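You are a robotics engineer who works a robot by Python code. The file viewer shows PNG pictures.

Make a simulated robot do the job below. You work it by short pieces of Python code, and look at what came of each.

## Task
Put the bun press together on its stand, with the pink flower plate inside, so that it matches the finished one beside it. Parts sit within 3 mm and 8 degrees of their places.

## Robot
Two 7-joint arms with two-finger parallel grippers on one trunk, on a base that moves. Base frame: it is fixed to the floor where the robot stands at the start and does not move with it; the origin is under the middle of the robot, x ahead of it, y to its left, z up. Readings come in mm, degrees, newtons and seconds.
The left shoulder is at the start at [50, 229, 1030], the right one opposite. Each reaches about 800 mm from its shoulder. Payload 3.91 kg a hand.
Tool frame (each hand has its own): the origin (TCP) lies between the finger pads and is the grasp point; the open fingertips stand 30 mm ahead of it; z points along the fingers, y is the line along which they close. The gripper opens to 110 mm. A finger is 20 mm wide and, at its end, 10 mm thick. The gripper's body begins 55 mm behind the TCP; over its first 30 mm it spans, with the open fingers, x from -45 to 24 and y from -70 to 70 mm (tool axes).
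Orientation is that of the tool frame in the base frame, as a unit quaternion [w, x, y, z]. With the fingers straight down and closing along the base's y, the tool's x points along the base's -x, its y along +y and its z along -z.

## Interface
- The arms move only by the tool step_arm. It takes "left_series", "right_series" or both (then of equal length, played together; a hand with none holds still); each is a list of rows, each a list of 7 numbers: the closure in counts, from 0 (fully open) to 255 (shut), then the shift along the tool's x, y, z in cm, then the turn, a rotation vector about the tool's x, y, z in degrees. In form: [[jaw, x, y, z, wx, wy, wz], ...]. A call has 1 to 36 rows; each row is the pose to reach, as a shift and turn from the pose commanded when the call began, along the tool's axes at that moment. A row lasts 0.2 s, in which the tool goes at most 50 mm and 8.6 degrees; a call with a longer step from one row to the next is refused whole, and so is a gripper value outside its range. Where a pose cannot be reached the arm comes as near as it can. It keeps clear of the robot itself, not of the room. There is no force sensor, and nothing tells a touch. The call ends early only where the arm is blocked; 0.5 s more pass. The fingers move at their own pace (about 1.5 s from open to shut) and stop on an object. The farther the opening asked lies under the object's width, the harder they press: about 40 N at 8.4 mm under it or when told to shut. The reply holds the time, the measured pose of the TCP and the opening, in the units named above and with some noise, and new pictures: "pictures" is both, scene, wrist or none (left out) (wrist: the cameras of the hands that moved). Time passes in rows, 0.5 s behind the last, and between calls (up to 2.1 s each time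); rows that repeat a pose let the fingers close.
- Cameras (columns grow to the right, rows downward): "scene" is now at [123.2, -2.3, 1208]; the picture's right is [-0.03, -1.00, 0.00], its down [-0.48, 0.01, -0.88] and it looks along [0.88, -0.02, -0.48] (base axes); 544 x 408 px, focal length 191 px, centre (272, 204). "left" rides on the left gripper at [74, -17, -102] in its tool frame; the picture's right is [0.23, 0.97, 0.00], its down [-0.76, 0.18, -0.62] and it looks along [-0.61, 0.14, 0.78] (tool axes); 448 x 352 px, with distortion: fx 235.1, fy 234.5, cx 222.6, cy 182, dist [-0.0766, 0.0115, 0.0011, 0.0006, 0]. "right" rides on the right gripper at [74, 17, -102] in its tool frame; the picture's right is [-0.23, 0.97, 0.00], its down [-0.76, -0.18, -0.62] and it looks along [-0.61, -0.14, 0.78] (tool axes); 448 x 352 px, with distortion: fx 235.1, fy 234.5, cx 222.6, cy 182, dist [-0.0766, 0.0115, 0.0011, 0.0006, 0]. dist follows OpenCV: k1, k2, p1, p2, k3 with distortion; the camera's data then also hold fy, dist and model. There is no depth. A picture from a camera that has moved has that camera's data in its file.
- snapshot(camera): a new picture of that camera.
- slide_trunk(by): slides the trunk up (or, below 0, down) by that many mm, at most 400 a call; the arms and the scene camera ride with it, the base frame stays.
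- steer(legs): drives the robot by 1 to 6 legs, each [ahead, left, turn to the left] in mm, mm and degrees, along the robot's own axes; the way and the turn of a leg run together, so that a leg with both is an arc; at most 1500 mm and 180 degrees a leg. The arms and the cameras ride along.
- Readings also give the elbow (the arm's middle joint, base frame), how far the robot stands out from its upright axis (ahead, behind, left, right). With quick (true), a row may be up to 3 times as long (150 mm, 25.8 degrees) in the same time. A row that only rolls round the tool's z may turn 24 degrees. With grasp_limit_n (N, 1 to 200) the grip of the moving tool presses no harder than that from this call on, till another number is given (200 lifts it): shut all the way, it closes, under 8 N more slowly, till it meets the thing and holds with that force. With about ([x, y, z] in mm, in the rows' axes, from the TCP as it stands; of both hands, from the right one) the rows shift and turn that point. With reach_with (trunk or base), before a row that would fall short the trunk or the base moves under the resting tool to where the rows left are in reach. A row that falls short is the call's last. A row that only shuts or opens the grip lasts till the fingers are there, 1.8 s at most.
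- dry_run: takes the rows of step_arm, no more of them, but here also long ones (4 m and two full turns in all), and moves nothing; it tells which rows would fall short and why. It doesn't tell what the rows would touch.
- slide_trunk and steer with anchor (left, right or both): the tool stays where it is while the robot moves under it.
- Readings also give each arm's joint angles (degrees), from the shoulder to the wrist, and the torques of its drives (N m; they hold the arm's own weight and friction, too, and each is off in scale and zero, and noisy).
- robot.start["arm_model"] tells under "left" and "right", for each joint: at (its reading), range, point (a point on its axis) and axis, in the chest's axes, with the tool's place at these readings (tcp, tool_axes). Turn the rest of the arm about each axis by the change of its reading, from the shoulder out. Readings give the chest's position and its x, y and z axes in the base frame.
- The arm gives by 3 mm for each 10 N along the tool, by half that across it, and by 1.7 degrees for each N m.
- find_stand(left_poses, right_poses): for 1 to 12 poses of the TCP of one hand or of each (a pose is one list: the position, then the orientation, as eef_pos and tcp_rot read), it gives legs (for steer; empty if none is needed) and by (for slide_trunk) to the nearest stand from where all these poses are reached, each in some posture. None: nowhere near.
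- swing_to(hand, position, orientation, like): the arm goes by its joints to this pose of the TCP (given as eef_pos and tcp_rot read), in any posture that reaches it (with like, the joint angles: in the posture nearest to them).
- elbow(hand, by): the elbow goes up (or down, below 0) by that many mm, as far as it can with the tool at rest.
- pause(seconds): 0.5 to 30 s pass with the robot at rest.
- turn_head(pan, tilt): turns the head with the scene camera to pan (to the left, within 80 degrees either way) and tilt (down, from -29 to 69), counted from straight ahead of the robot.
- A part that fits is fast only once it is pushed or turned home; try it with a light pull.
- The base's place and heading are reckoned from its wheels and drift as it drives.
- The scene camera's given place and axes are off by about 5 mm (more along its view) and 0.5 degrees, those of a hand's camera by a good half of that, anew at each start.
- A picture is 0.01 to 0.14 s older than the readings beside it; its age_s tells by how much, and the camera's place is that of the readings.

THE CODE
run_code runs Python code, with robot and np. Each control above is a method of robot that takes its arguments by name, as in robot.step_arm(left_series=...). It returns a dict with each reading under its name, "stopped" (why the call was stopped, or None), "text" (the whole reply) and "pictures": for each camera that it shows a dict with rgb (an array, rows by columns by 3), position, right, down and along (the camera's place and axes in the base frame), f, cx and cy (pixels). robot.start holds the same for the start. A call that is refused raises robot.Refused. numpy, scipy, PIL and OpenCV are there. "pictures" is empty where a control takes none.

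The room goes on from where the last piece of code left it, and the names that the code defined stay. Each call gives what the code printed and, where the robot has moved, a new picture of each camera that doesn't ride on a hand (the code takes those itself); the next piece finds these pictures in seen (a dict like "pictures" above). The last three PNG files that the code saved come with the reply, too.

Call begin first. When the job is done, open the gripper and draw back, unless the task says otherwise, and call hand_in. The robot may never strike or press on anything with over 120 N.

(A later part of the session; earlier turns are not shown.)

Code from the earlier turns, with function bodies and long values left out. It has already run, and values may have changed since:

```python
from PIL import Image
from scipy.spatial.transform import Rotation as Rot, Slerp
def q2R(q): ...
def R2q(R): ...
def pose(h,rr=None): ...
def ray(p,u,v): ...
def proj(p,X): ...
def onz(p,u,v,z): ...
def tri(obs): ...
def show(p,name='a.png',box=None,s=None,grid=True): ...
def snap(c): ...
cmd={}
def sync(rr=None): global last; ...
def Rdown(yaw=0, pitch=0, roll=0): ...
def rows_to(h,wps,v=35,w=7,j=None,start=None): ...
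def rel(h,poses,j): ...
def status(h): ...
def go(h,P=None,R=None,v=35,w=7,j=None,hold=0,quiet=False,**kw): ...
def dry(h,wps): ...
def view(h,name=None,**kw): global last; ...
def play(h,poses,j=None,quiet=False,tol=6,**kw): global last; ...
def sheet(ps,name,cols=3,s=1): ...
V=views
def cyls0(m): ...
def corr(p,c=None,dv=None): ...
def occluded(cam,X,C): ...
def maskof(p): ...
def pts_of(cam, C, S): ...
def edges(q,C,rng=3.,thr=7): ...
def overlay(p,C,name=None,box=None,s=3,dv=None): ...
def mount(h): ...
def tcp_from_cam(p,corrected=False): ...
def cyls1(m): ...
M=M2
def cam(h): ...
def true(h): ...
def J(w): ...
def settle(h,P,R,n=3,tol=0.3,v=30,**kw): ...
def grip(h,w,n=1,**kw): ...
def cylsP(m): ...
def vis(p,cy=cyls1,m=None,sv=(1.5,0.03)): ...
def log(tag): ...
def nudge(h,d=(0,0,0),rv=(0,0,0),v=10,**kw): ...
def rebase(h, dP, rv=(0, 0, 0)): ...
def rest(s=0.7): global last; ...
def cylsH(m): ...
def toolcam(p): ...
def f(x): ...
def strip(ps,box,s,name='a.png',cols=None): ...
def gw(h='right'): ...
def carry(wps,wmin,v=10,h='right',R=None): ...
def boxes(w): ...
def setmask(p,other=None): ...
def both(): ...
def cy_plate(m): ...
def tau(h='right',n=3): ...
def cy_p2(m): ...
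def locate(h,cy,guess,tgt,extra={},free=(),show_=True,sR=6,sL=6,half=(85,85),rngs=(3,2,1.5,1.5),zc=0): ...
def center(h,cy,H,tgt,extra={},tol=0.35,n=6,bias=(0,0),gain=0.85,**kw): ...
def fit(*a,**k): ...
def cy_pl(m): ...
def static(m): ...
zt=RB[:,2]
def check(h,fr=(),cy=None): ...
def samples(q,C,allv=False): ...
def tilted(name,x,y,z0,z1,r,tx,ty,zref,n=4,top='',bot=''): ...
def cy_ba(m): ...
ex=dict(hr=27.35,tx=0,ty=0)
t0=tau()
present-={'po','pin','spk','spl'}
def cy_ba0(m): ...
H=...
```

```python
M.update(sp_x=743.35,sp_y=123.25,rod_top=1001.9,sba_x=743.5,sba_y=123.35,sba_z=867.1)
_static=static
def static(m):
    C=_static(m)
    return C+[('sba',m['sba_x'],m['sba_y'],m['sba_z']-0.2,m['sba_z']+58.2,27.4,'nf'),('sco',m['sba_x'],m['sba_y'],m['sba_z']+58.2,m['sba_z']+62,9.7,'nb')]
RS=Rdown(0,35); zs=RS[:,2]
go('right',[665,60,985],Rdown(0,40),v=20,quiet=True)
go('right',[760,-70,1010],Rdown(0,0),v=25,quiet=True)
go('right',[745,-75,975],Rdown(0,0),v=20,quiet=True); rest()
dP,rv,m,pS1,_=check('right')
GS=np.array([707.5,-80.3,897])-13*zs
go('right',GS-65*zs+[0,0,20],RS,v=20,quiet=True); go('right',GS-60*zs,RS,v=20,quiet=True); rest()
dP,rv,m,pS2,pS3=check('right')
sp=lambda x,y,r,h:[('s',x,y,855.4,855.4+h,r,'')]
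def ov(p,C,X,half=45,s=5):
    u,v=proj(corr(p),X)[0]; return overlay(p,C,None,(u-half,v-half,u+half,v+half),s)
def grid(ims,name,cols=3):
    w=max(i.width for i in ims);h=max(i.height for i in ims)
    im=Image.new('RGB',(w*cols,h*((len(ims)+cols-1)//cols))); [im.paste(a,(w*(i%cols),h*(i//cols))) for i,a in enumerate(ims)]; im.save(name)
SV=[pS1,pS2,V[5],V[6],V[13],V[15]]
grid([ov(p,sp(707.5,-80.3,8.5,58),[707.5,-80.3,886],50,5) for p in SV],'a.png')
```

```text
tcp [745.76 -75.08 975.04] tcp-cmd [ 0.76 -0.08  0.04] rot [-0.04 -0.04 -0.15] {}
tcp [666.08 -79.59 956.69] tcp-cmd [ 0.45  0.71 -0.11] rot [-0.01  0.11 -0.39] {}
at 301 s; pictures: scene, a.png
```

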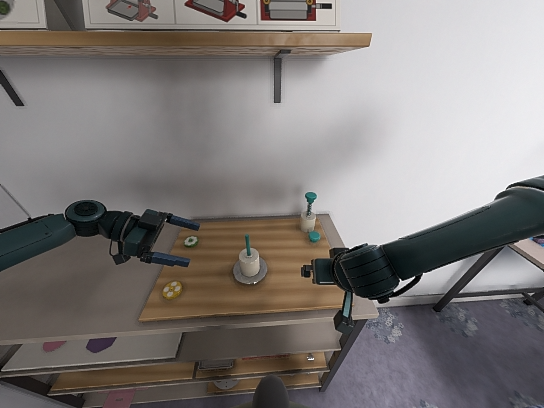

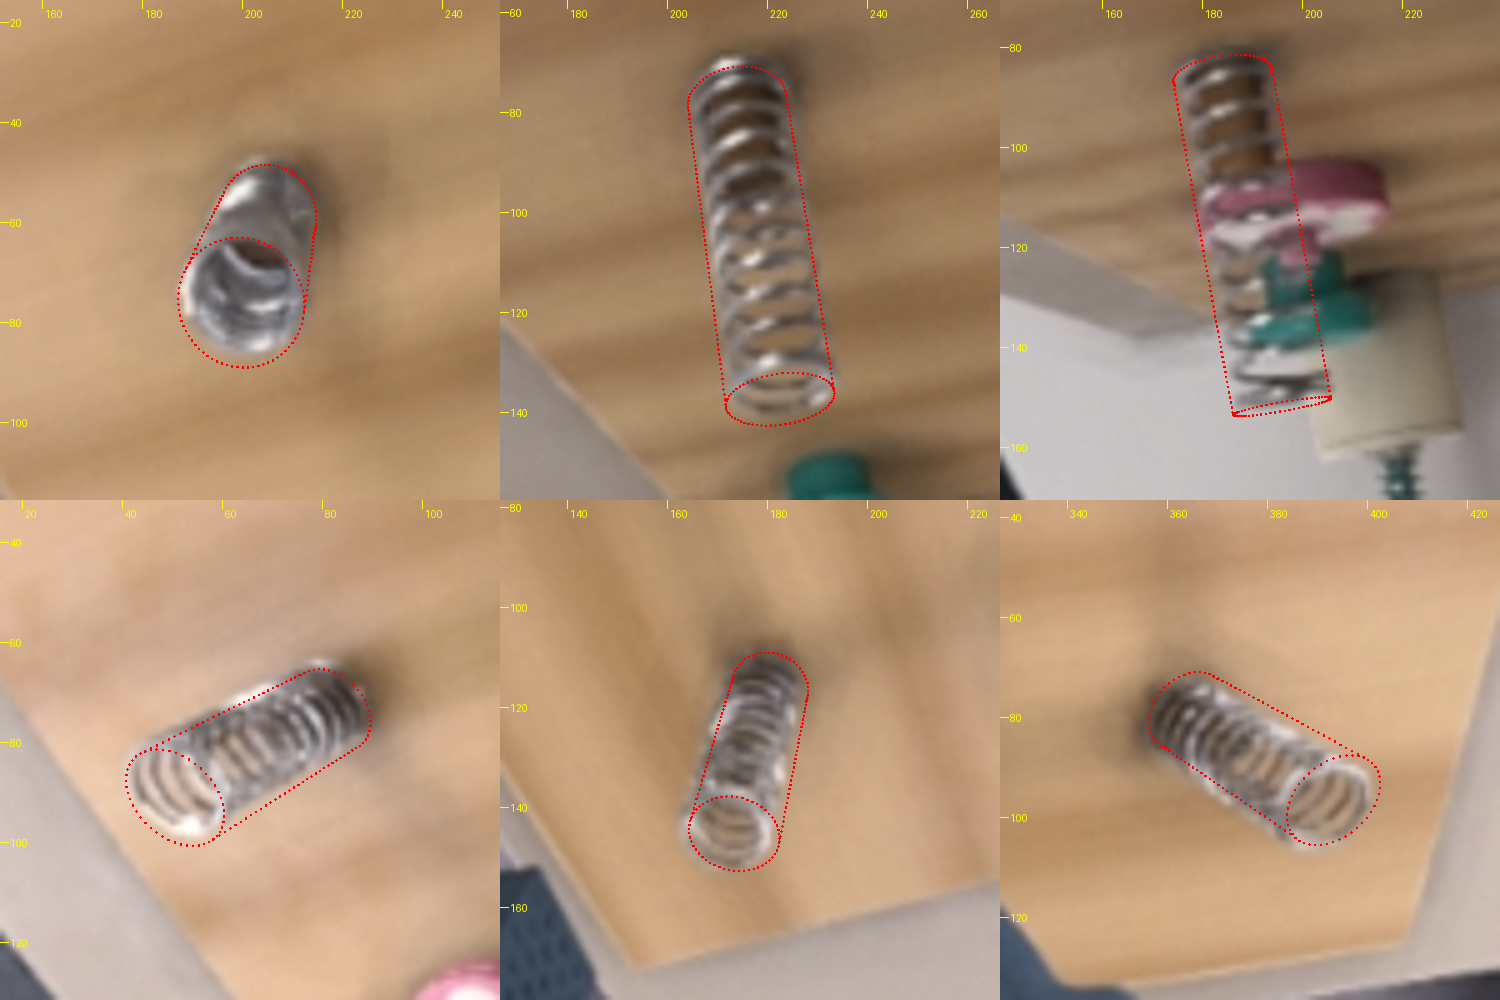

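```python
rebase('right',[0.6,0.3,0],[0,0,-0.2])
GS=np.array([706.3,-80.1+0.45,894])-13*zs
grip('right',44)
go('right',GS,RS,v=10,quiet=True); rest()
dP,rv,m,pA,pL=check('right')
overlay(pA,sp(706.3,-80.1,8.5,57.5),'a.png',(150,70,300,220),7)
u,v=proj(corr(pL),[706,-80,890])[0]; overlay(pL,sp(706.3,-80.1,8.5,57.5),'b.png',(u-50,v-50,u+50,v+50),8)
```

```text
grip right 44.4
tcp [699.69 -79.79 905.47] tcp-cmd [ 0.85 -0.14  0.82] rot [-0.05  0.2   0.14] {}
at 306 s; pictures: scene, a.png, b.png
```

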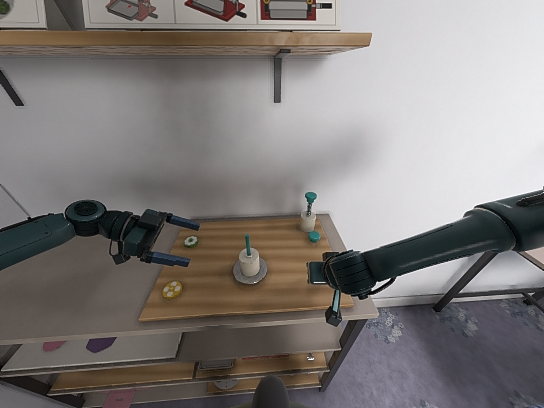

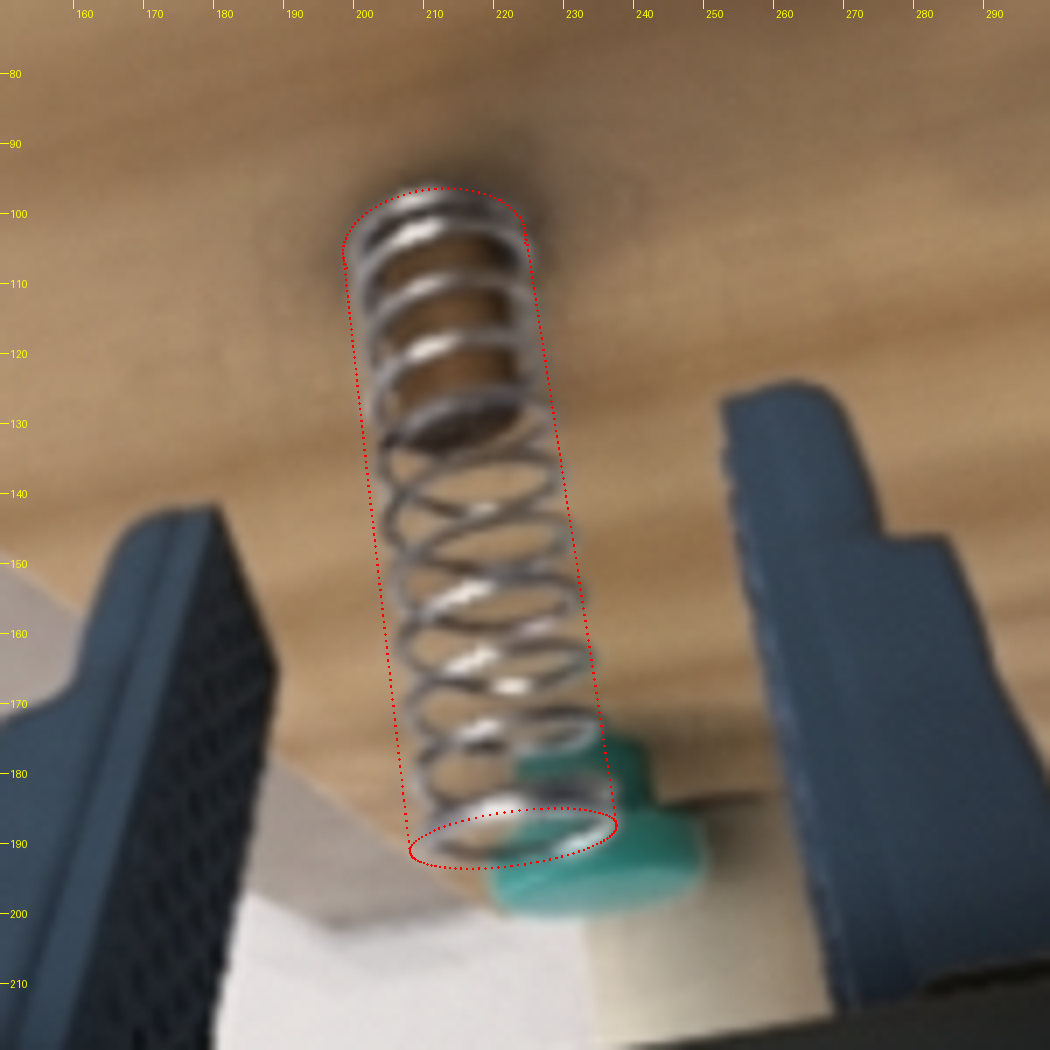

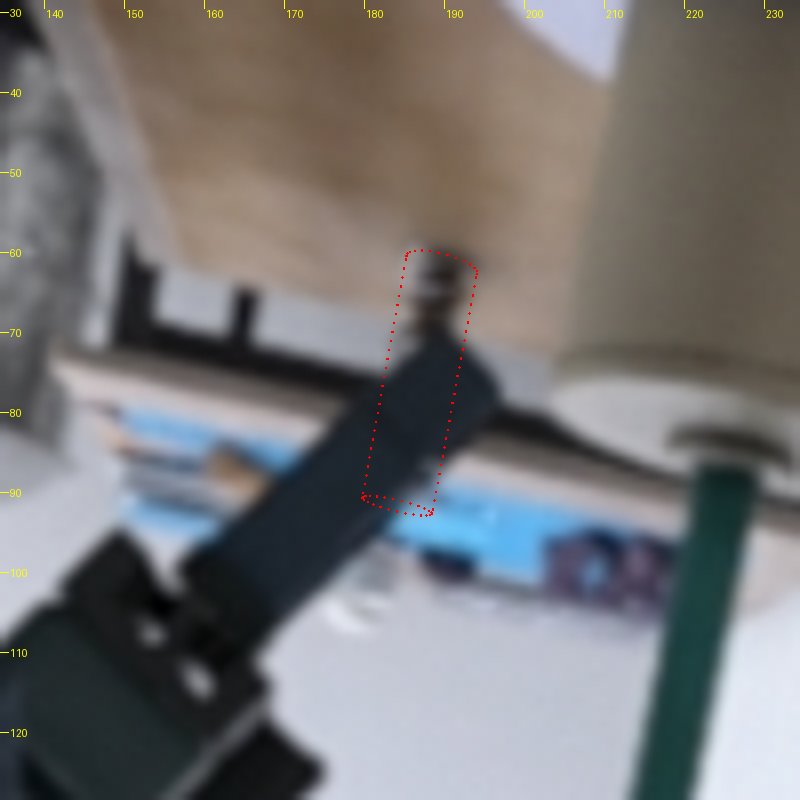

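```python
nudge('right',[0,0.6,-1.5]); rest(); pA=cam('right')
grip('right',0,grasp_limit_n=18); rest(); pB=cam('right'); t0=tau()
nudge('right',[0,0,5],v=2.5); print(tau()-t0,gw()); pC=cam('right')
if gw()>10:
    nudge('right',[0,0,10],v=3); print(tau()-t0,gw())
    nudge('right',[0,0,17],v=4); print(tau()-t0,gw())
pD=cam('right')
strip([pA,pB,pC,pD],(165,70,285,215),4,cols=2); status('right')
```

```text
grip right 17.0
[ 0.11 -0.1   0.15  0.26 -0.   -0.01 -0.03] 17.0
[-0.09 -0.01 -0.07  0.07 -0.   -0.01 -0.02] 17.0
[-0.29  0.38 -0.    0.1  -0.04  0.02 -0.02] 17.0
right pos [699.9 -78.  936.9] err [1.06 1.05 1.75] rot err [-0.07  0.09  0.22] grip 17.0 chest z 1184.0 
   q [104.2, 36.4, -125.3, 126.6, -135.4, 66.2, -74.5] tau [15.22, -0.87, 2.69, 0.42, -0.25, 0.34, -0.18]
at 317 s; pictures: scene, a.png
```

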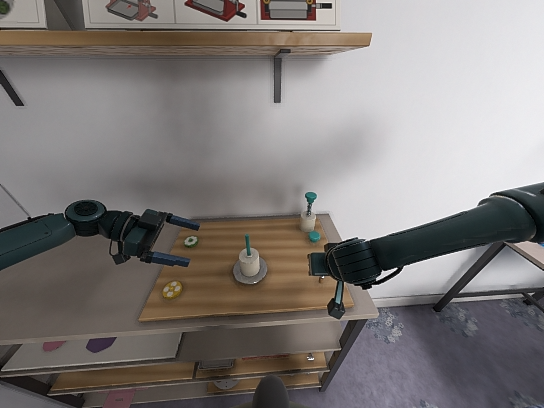

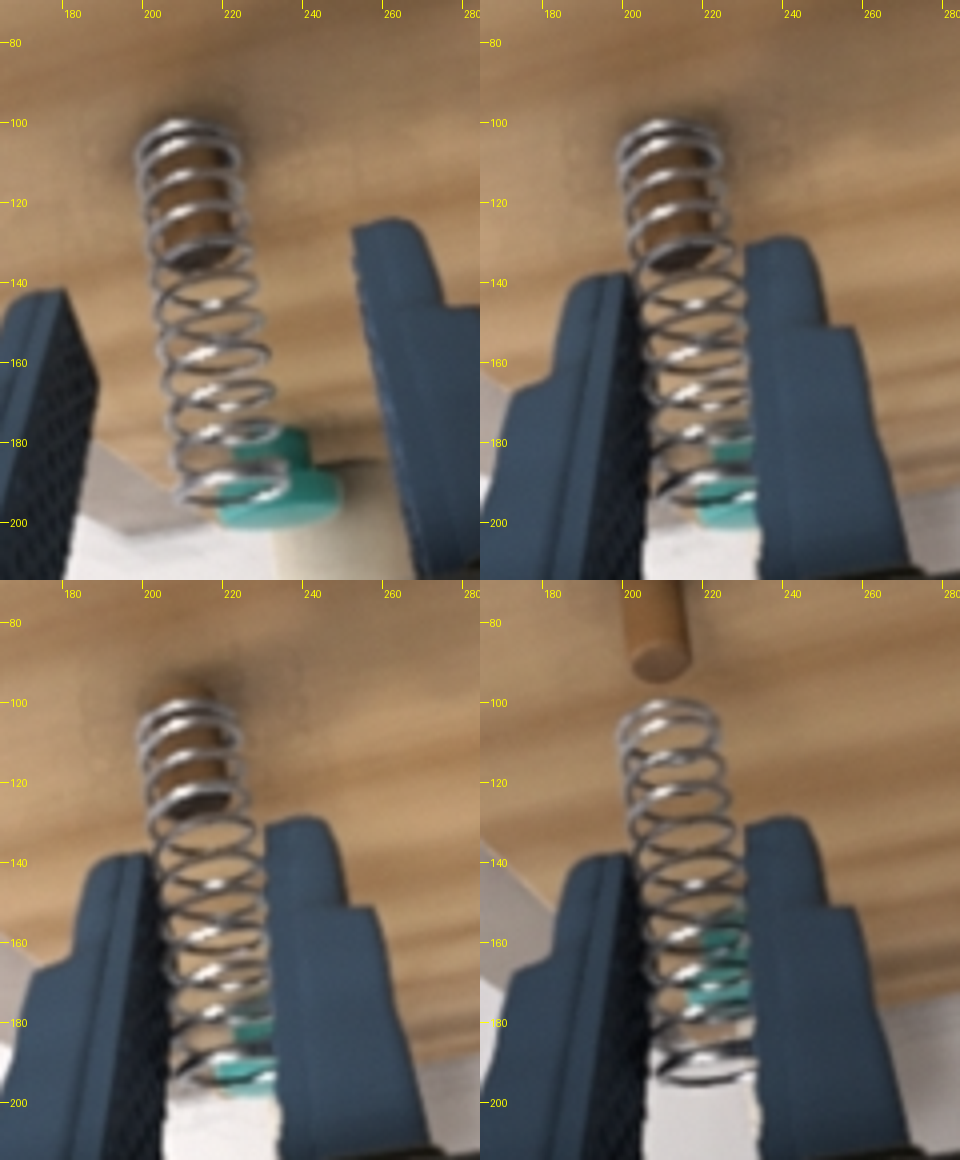

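```python
offS=np.array([7.46,-0.65,-47.75])
T=np.array([743.35,123.25,1008])-offS
carry([[700,-79,1000],[715,-30,T[2]+5],[T[0],T[1],T[2]+5],T],12,v=12); rest()
dP,rv,m,pR,pL=check('right')
def sview(pR,pL,Hs,half=50,s=10,zc=10):
    for p,n in((pR,'a.png'),(pL,'b.png')):
        u,v=proj(corr(p),Hs+[0,0,zc])[0]; overlay(p,static(M)+[('s',Hs[0],Hs[1],Hs[2],Hs[2]+57.5,8.5,'')],n,(u-half,v-half,u+half,v+half),s)
Hs=cmd['right'][0]+offS; sview(pR,pL,Hs)
```

```text
[ 700  -79 1000] 17.0
[ 715.    -30.   1060.75] 17.0
[ 735.89  123.9  1060.75] 17.0
[ 735.89  123.9  1055.75] 17.0
tcp [ 736.53  125.1  1056.66] tcp-cmd [0.64 1.2  0.91] rot [-0.08  0.19  0.21] {}
at 324 s; pictures: scene, a.png, b.png
```

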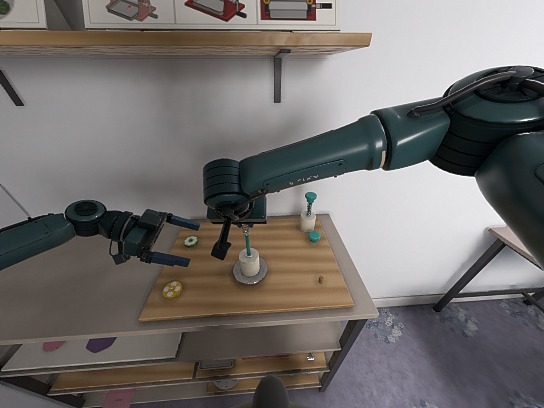

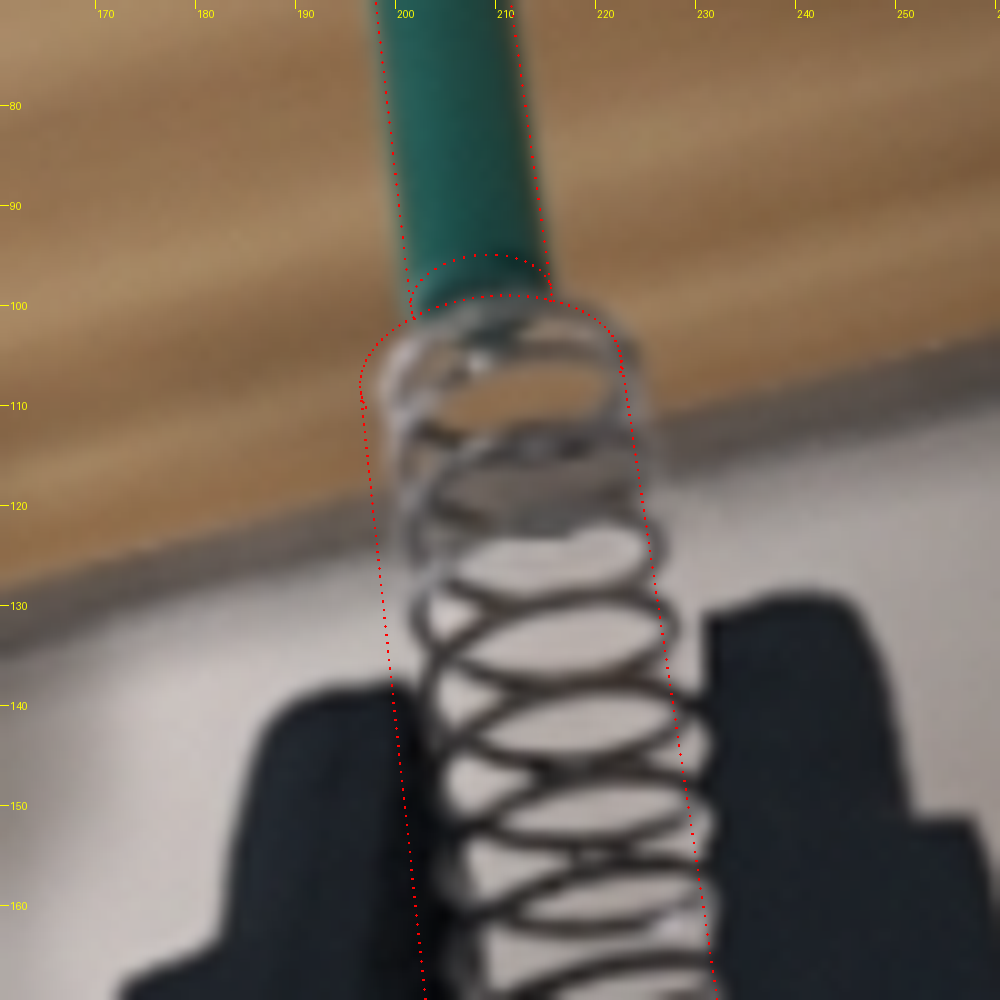

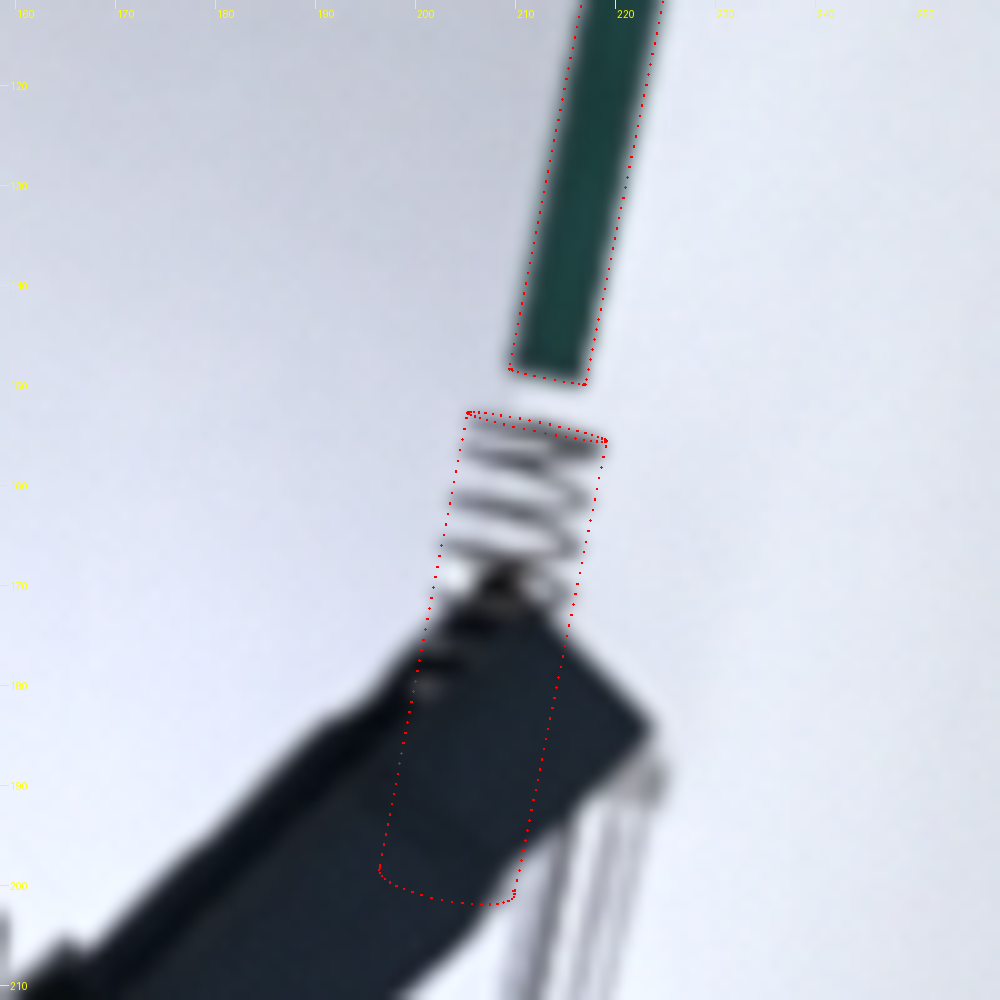

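```python
nudge('right',[0,-1.2,-2.5]); t0=tau(); Ls=[]
for dz in (4,4,6,15,20,22):
    nudge('right',[0,0,-dz],v=4); t=tau(n=2); print(cmd['right'][0]+offS,t-t0,gw())
    Ls.append(cam('left'))
    if t[0]-t0[0]<-1.5: break
strip(Ls,(180,70,260,190),4,'c.png',cols=3)
dP,rv,m,pR,pL=check('right'); sview(pR,pL,cmd['right'][0]+offS+[0,1.2,0],60,8,25)
```

```text
[ 743.35  122.05 1001.5 ] [ 0.25 -0.19  0.   -0.06  0.04  0.02 -0.09] 17.0
[743.35 122.05 997.5 ] [ 0.39  0.24  0.22  0.34 -0.03 -0.08 -0.05] 17.0
[743.35 122.05 991.5 ] [-0.04 -0.17  0.1   0.18  0.03  0.01 -0.03] 17.0
[743.35 122.05 976.5 ] [ 0.15  0.23  0.23  0.44  0.   -0.03 -0.05] 17.0
[743.35 122.05 956.5 ] [ 0.23  0.18  0.    0.38  0.02 -0.03 -0.05] 17.0
[743.35 122.05 934.5 ] [ 0.07 -0.3   0.27  0.54 -0.02  0.01 -0.01] 17.0
tcp [736.   123.33 983.25] tcp-cmd [0.11 0.63 1.  ] rot [-0.03  0.18  0.17] {}
at 335 s; pictures: scene, c.png, a.png, b.png
```

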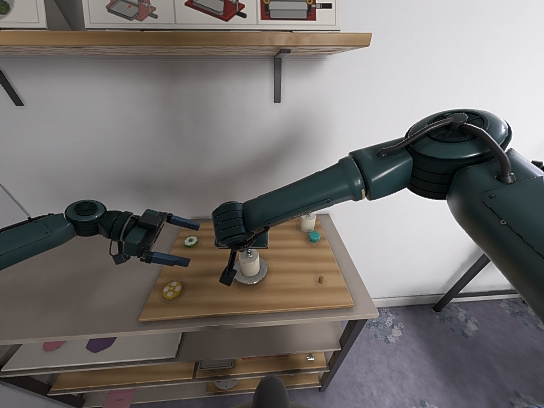

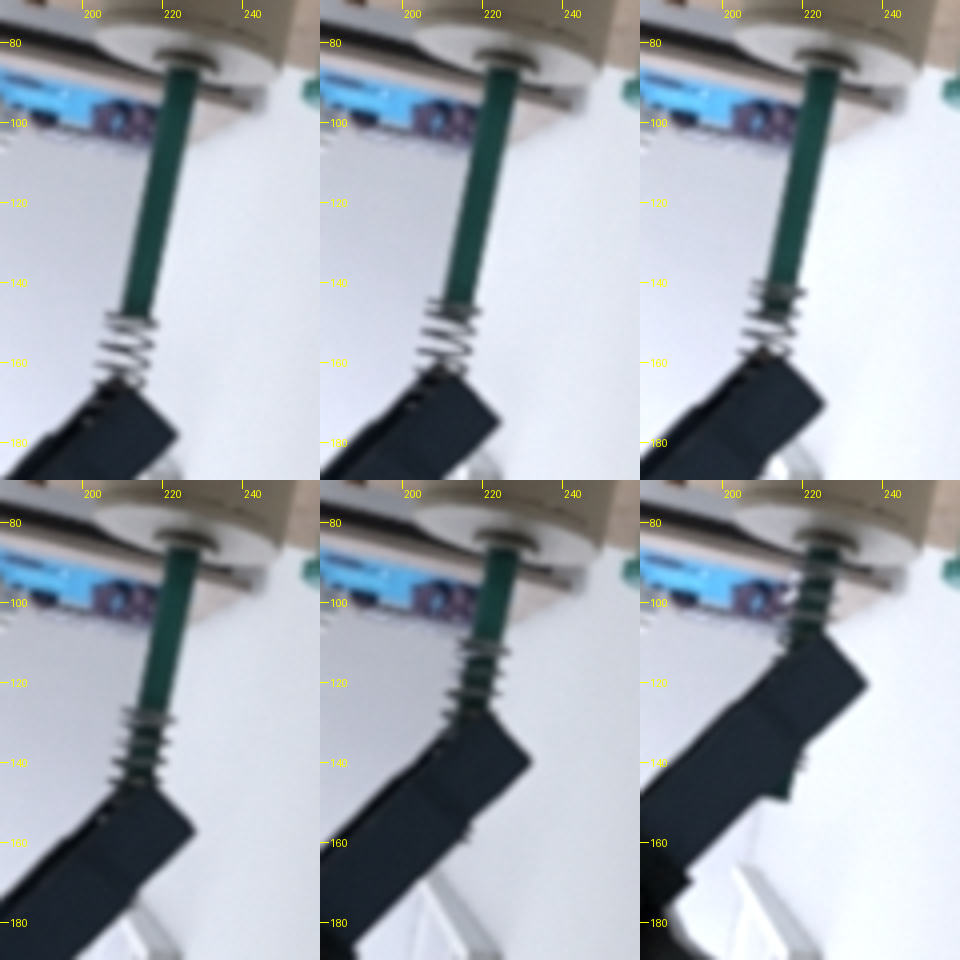

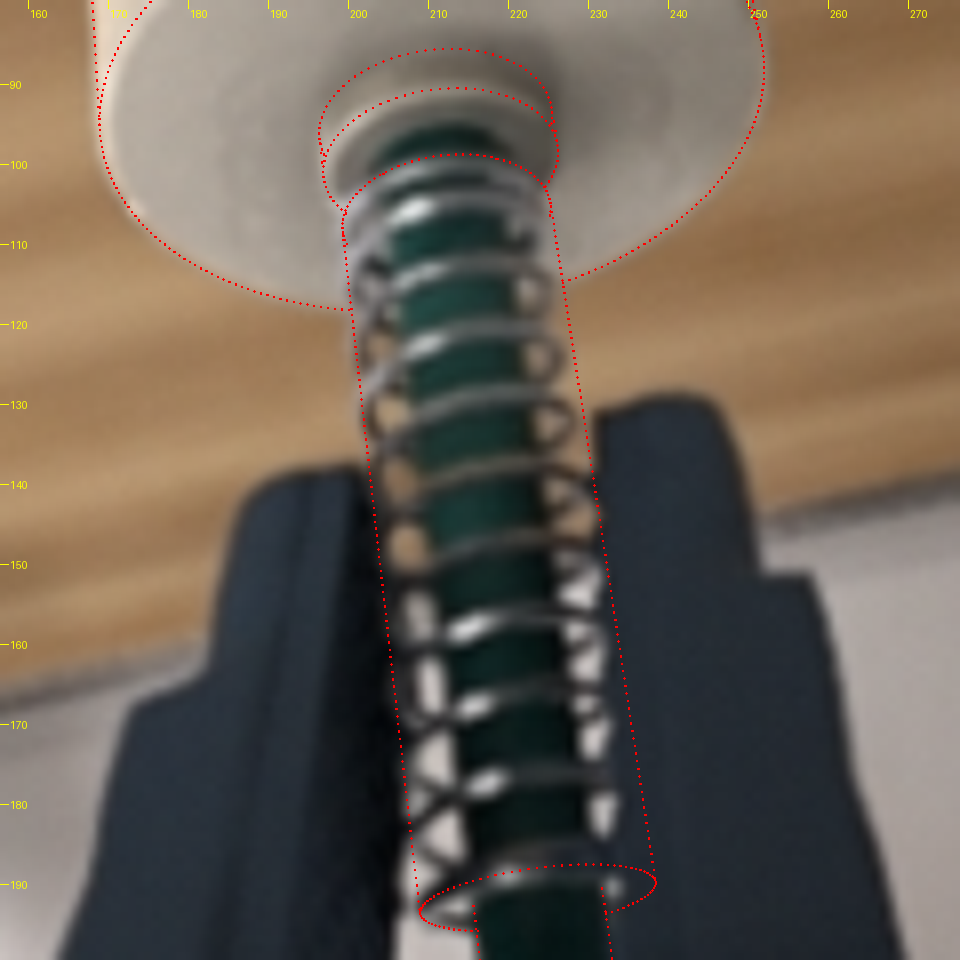

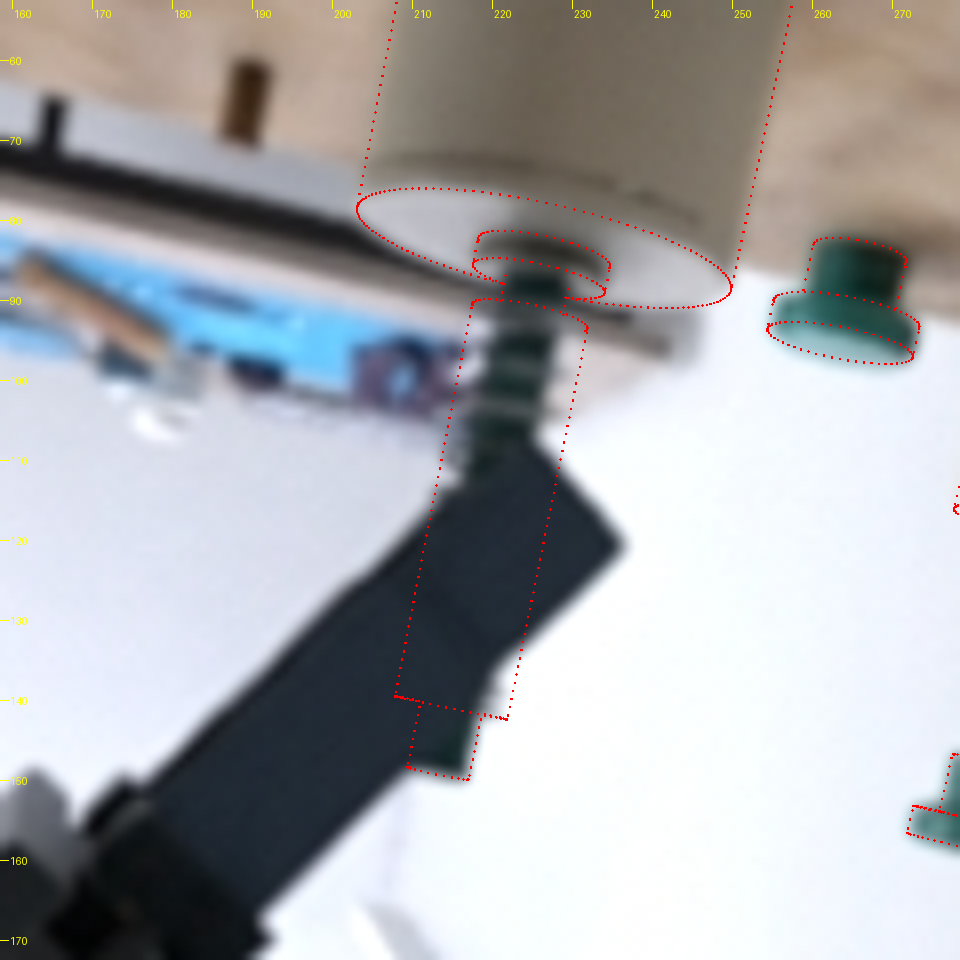

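```python
t0=tau()
for i,dz in enumerate((3,1.5,1.5,1.2)):
    nudge('right',[0.4,0.3,-dz] if i==0 else [0,0,-dz],v=3); t=tau(); print(cmd['right'][0]+offS,t-t0,gw())
    if t[0]-t0[0]<-0.7: break
grip('right',50); rest()
nudge('right',-60*zs,v=10); grip('right',110); rest()
dP,rv,m,pR,pL=check('right'); sview(pR,pL,np.array([743.35,123.25,929.1]),60,8,35)
```

```text
[743.75 122.35 931.5 ] [-0.1  -0.5  -0.04 -0.09  0.04 -0.02 -0.01] 17.0
[743.75 122.35 930.  ] [-0.13 -0.45 -0.36  0.03 -0.03  0.02 -0.01] 17.0
[743.75 122.35 928.5 ] [-2.43 -0.73 -1.11  0.2   0.24 -0.21  0.02] 17.0
grip right 50.1
grip right 109.6
tcp [ 702.03  123.23 1025.91] tcp-cmd [0.16 0.23 0.51] rot [-0.04  0.03  0.13] {}
at 346 s; pictures: scene, a.png, b.png
```

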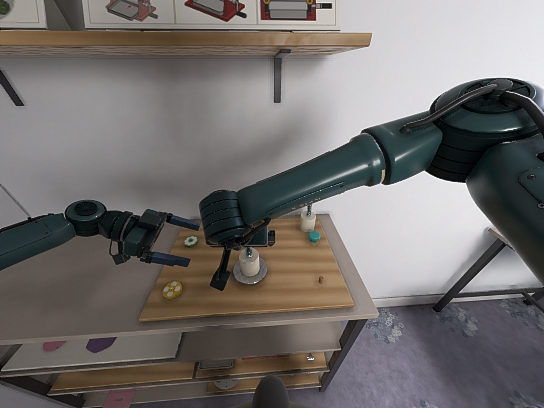

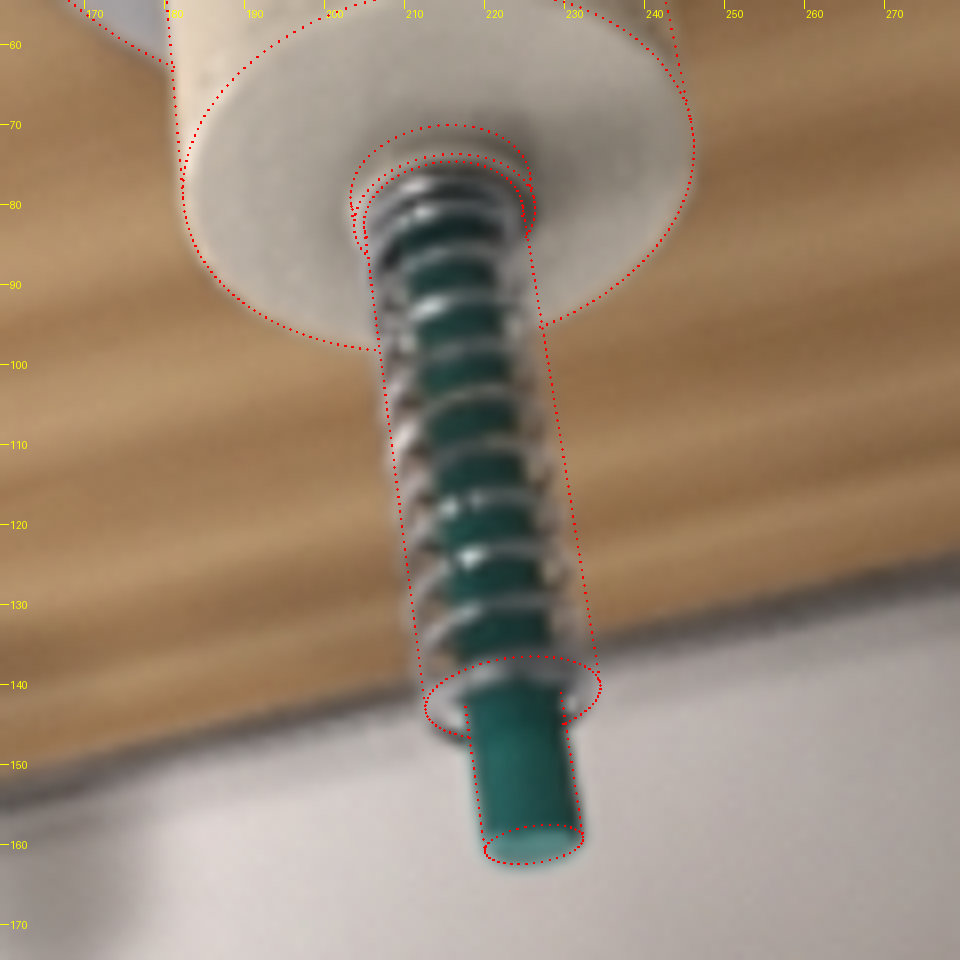

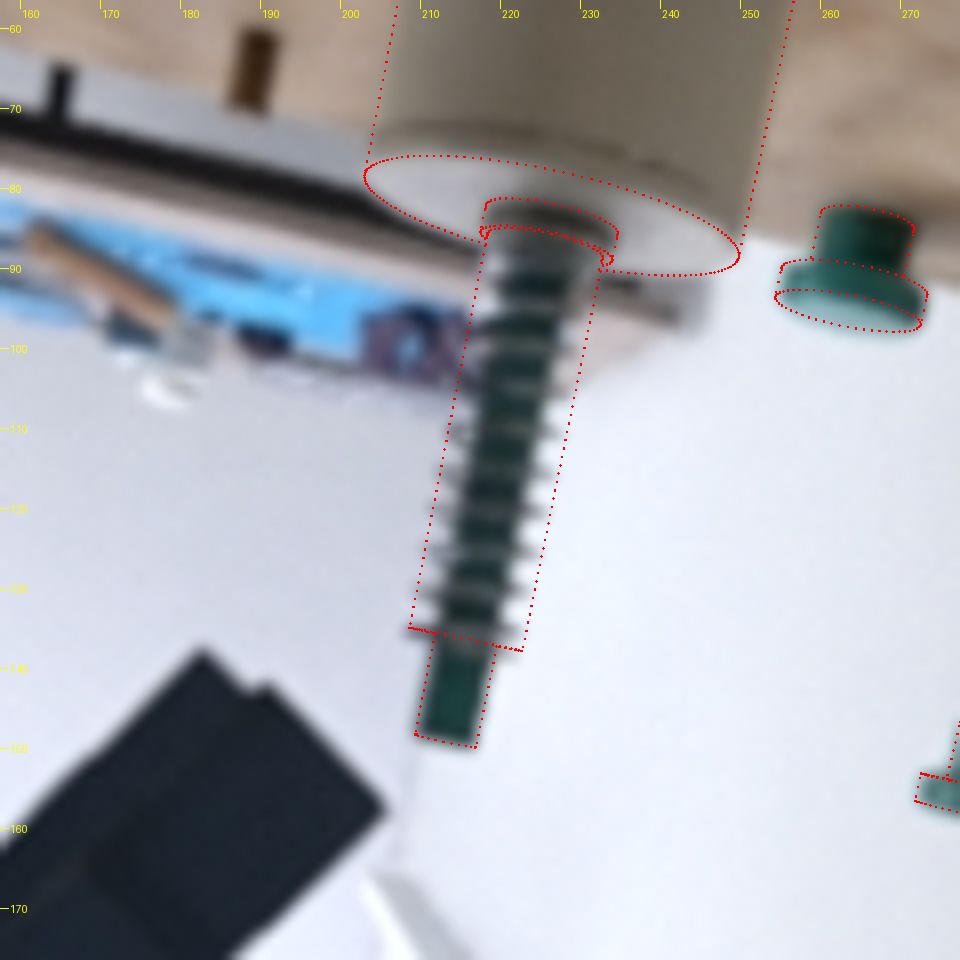

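```python
RK=Rdown(0,25); zk=RK[:,2]
GK=np.array([M['kn_x'],M['kn_y']+0.45,875.3])-17*zk; print(GK)
wr=[([700,60,1040],RK),([780,-89,1000],RK),(GK-60*zk,RK),(GK,RK)]
a=dry('right',wr+[(GK+[0,0,20],RK),([800,-80,1000],RK),([735,123,1060],RK)])
if 'every row' in a['text']:
    go('right',cmd['right'][0]+[-15,0,15],None,v=15,quiet=True)
    for P,R in wr[:3]: go('right',P,R,v=22,quiet=True)
    grip('right',62); rest()
    dP,rv,m,pR,pL=check('right',['kn_x','kn_y']); overlay(pR,static(m),'a.png'); overlay(pL,static(m),'b.png')
```

```text
[863.42 -89.31 890.71]
every row is in reach
grip right 62.4
tcp [838.14 -88.79 944.77] tcp-cmd [ 0.08  0.51 -0.32] rot [-0.09 -0.08  0.09] {'kn_x': np.float64(870.46), 'kn_y': np.float64(-89.6)}
at 354 s; pictures: scene, a.png, b.png
```

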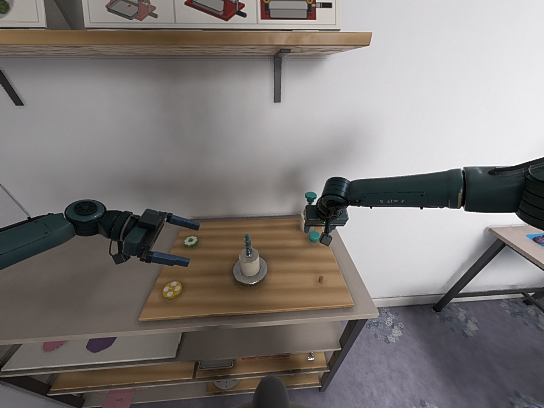

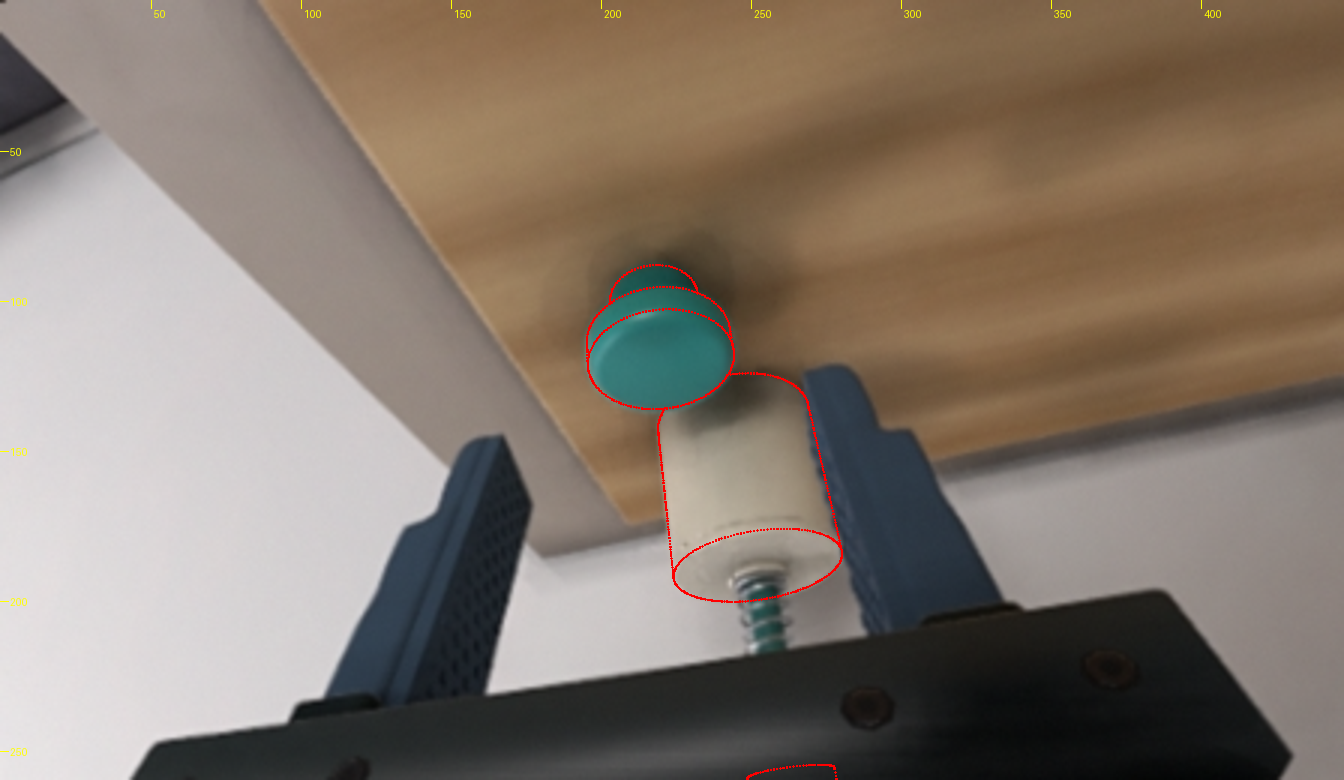

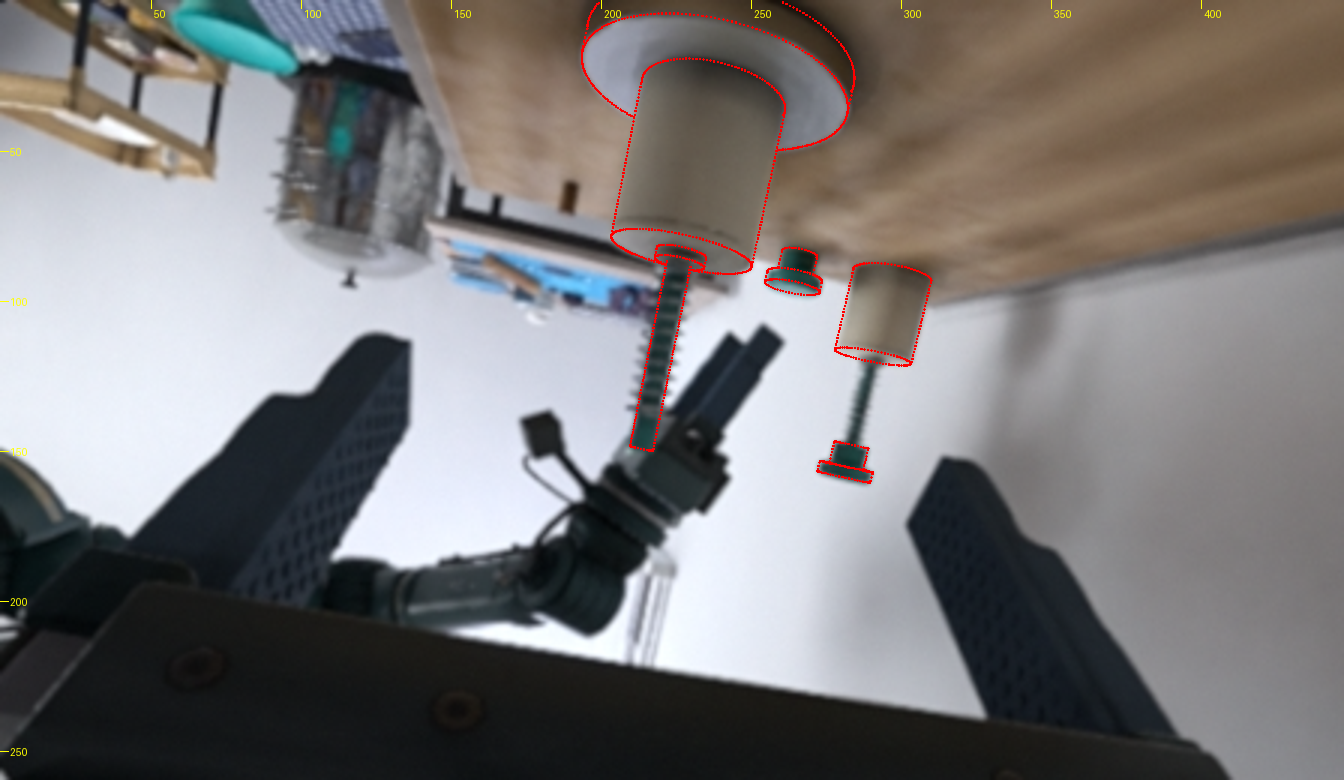

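```python
GK2=GK+[0.7,-0.3,0.3]
go('right',GK2,RK,v=8,quiet=True); rest()
dP,rv,m,pA,pL=check('right')
if np.abs(dP).max()<1.8:
    grip('right',0,grasp_limit_n=40); rest(); pB=cam('right')
    nudge('right',[0,0,4],v=4); rest(2); pC=cam('right'); print(gw())
    carry([GK2+[0,0,14],GK2+[-8,0,28]],35,v=6); rest(); pD=cam('right')
    strip([pA,pB,pC,pD],(160,100,290,210),5,cols=2)
show(pL,'b.png',(220,60,330,170))
```

```text
tcp [863.8  -89.1  891.36] tcp-cmd [-0.32  0.5   0.35] rot [-0.11 -0.    0.17] {}
grip right 38.0
37.7
[864.12 -89.61 905.01] 37.7
[856.12 -89.61 919.01] 37.7
at 364 s; pictures: scene, a.png, b.png
```

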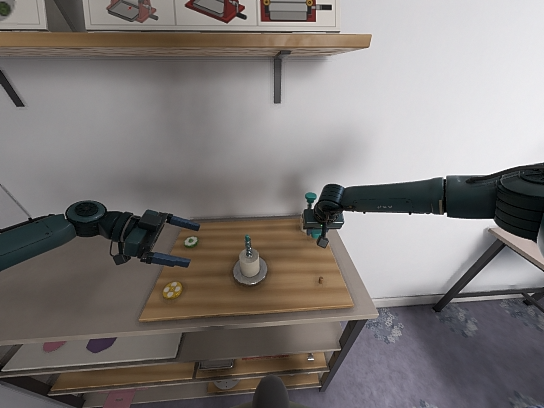

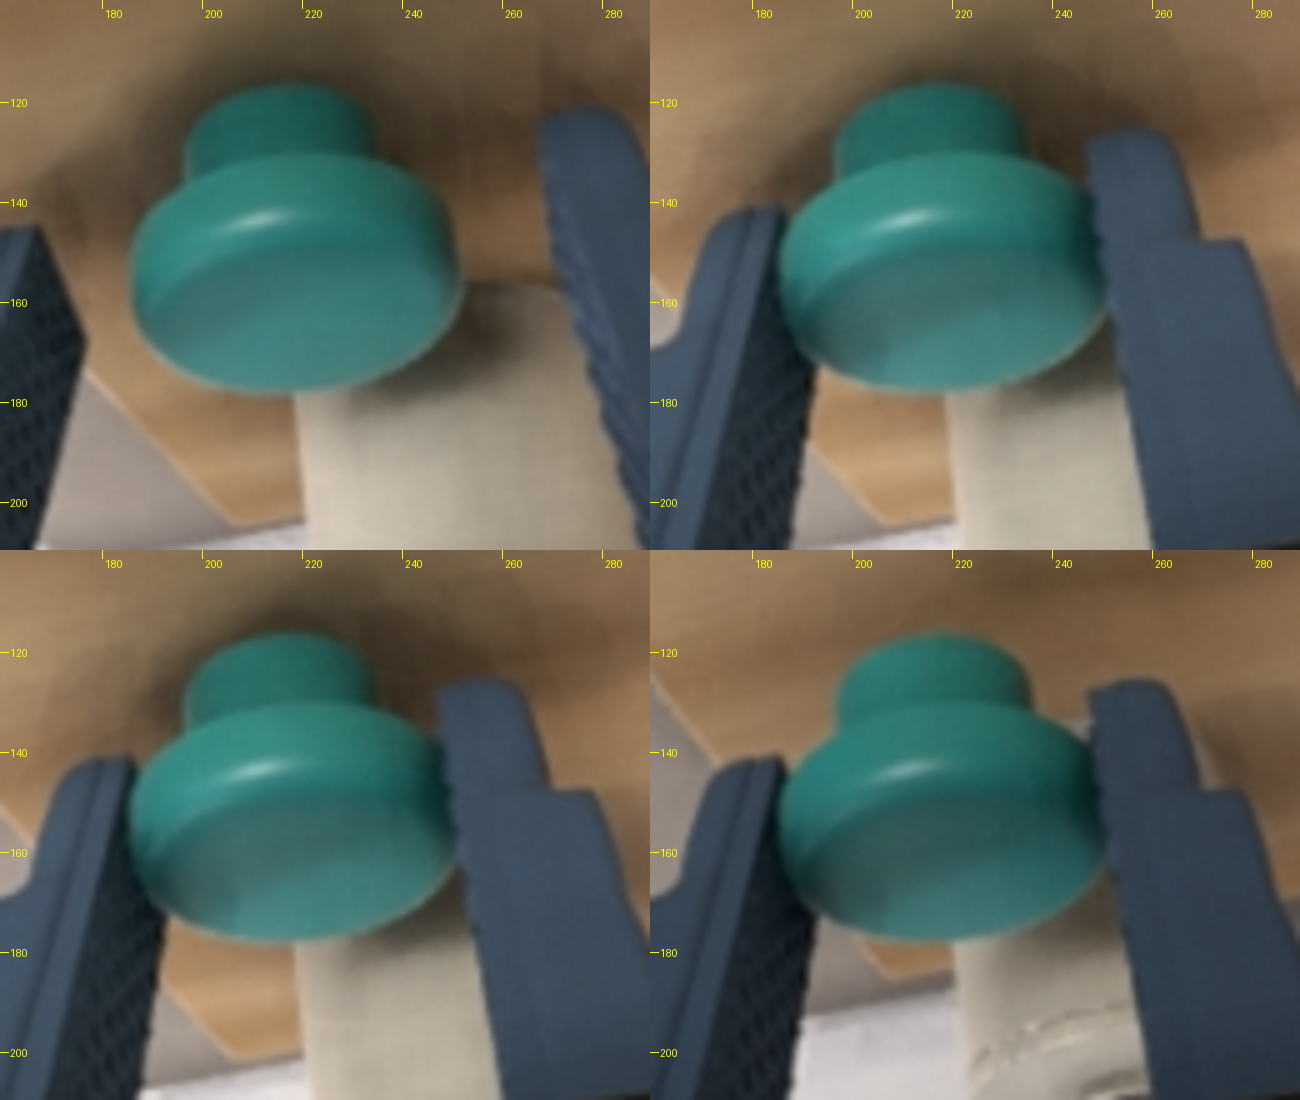

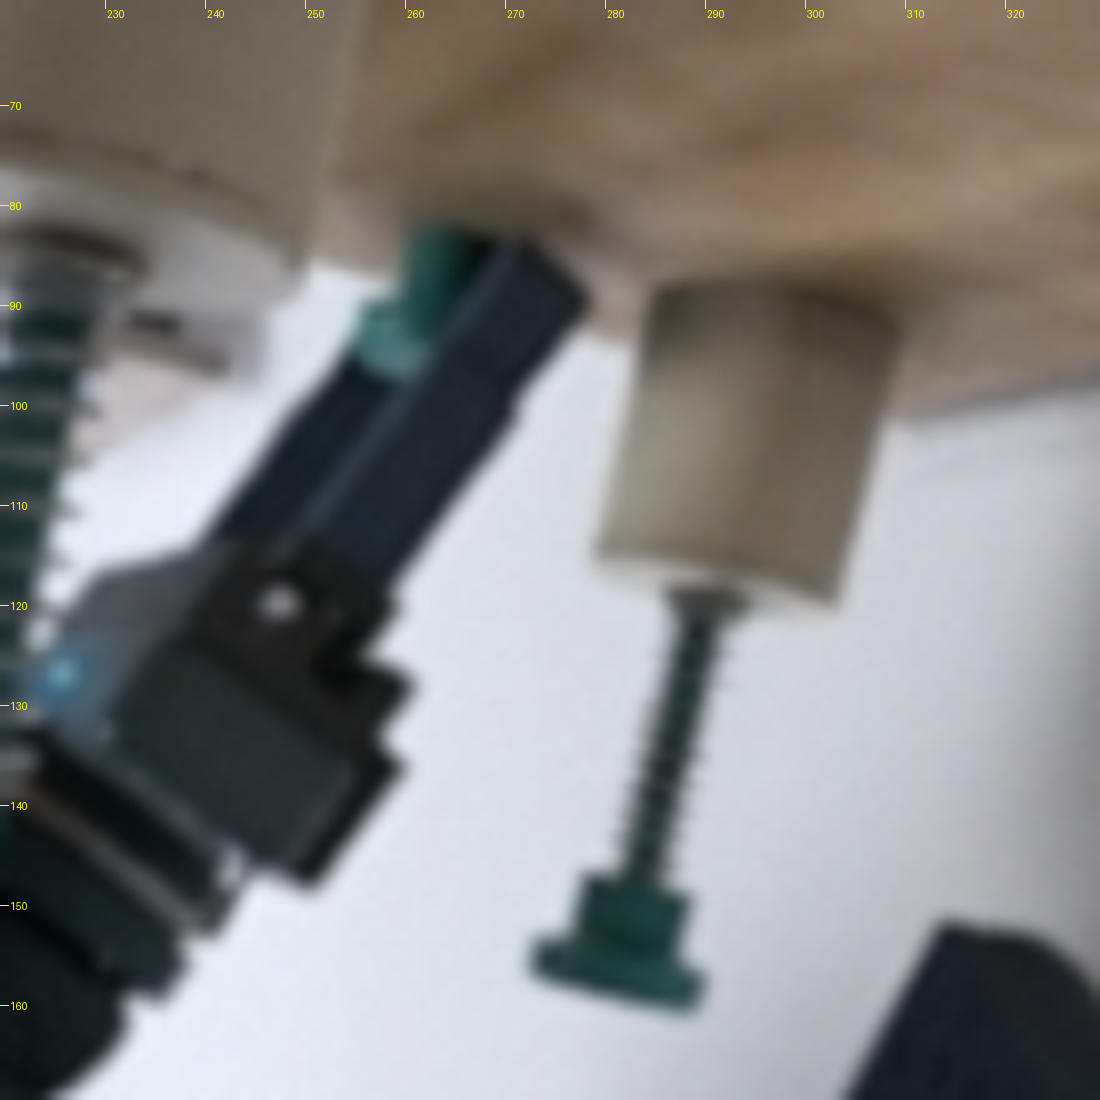

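```python
carry([[815,-85,950],[790,-40,1030],[745,60,1062]],35,v=12)
Rt=Rot.from_euler('x',30,degrees=True).as_matrix()@RK
a=dry('right',[([735,115,1062],Rt)])
if 'every row' in a['text']:
    go('right',[735,115,1062],Rt,v=10,w=4); rest()
    pL=cam('left'); u,v=proj(corr(pL),cmd['right'][0]+Rt@RK.T@[6.7,0,-36])[0]; show(pL,'a.png',(u-35,v-30,u+35,v+30))
```

```text
[815 -85 950] 37.7
[ 790  -40 1030] 37.7
[ 745   60 1062] 37.7
every row is in reach
right pos [ 734.3  114.3 1064.2] err [-0.7 -0.7  2.2] rot err [ 0.07  0.14 -0.07] grip 37.7 chest z 1183.7 
   q [104.9, 20.8, -101.1, 105.8, -105.3, 51.6, -79.0] tau [17.94, -0.64, 3.3, -0.9, -0.2, -0.14, -0.2]
at 372 s; pictures: scene, a.png
```

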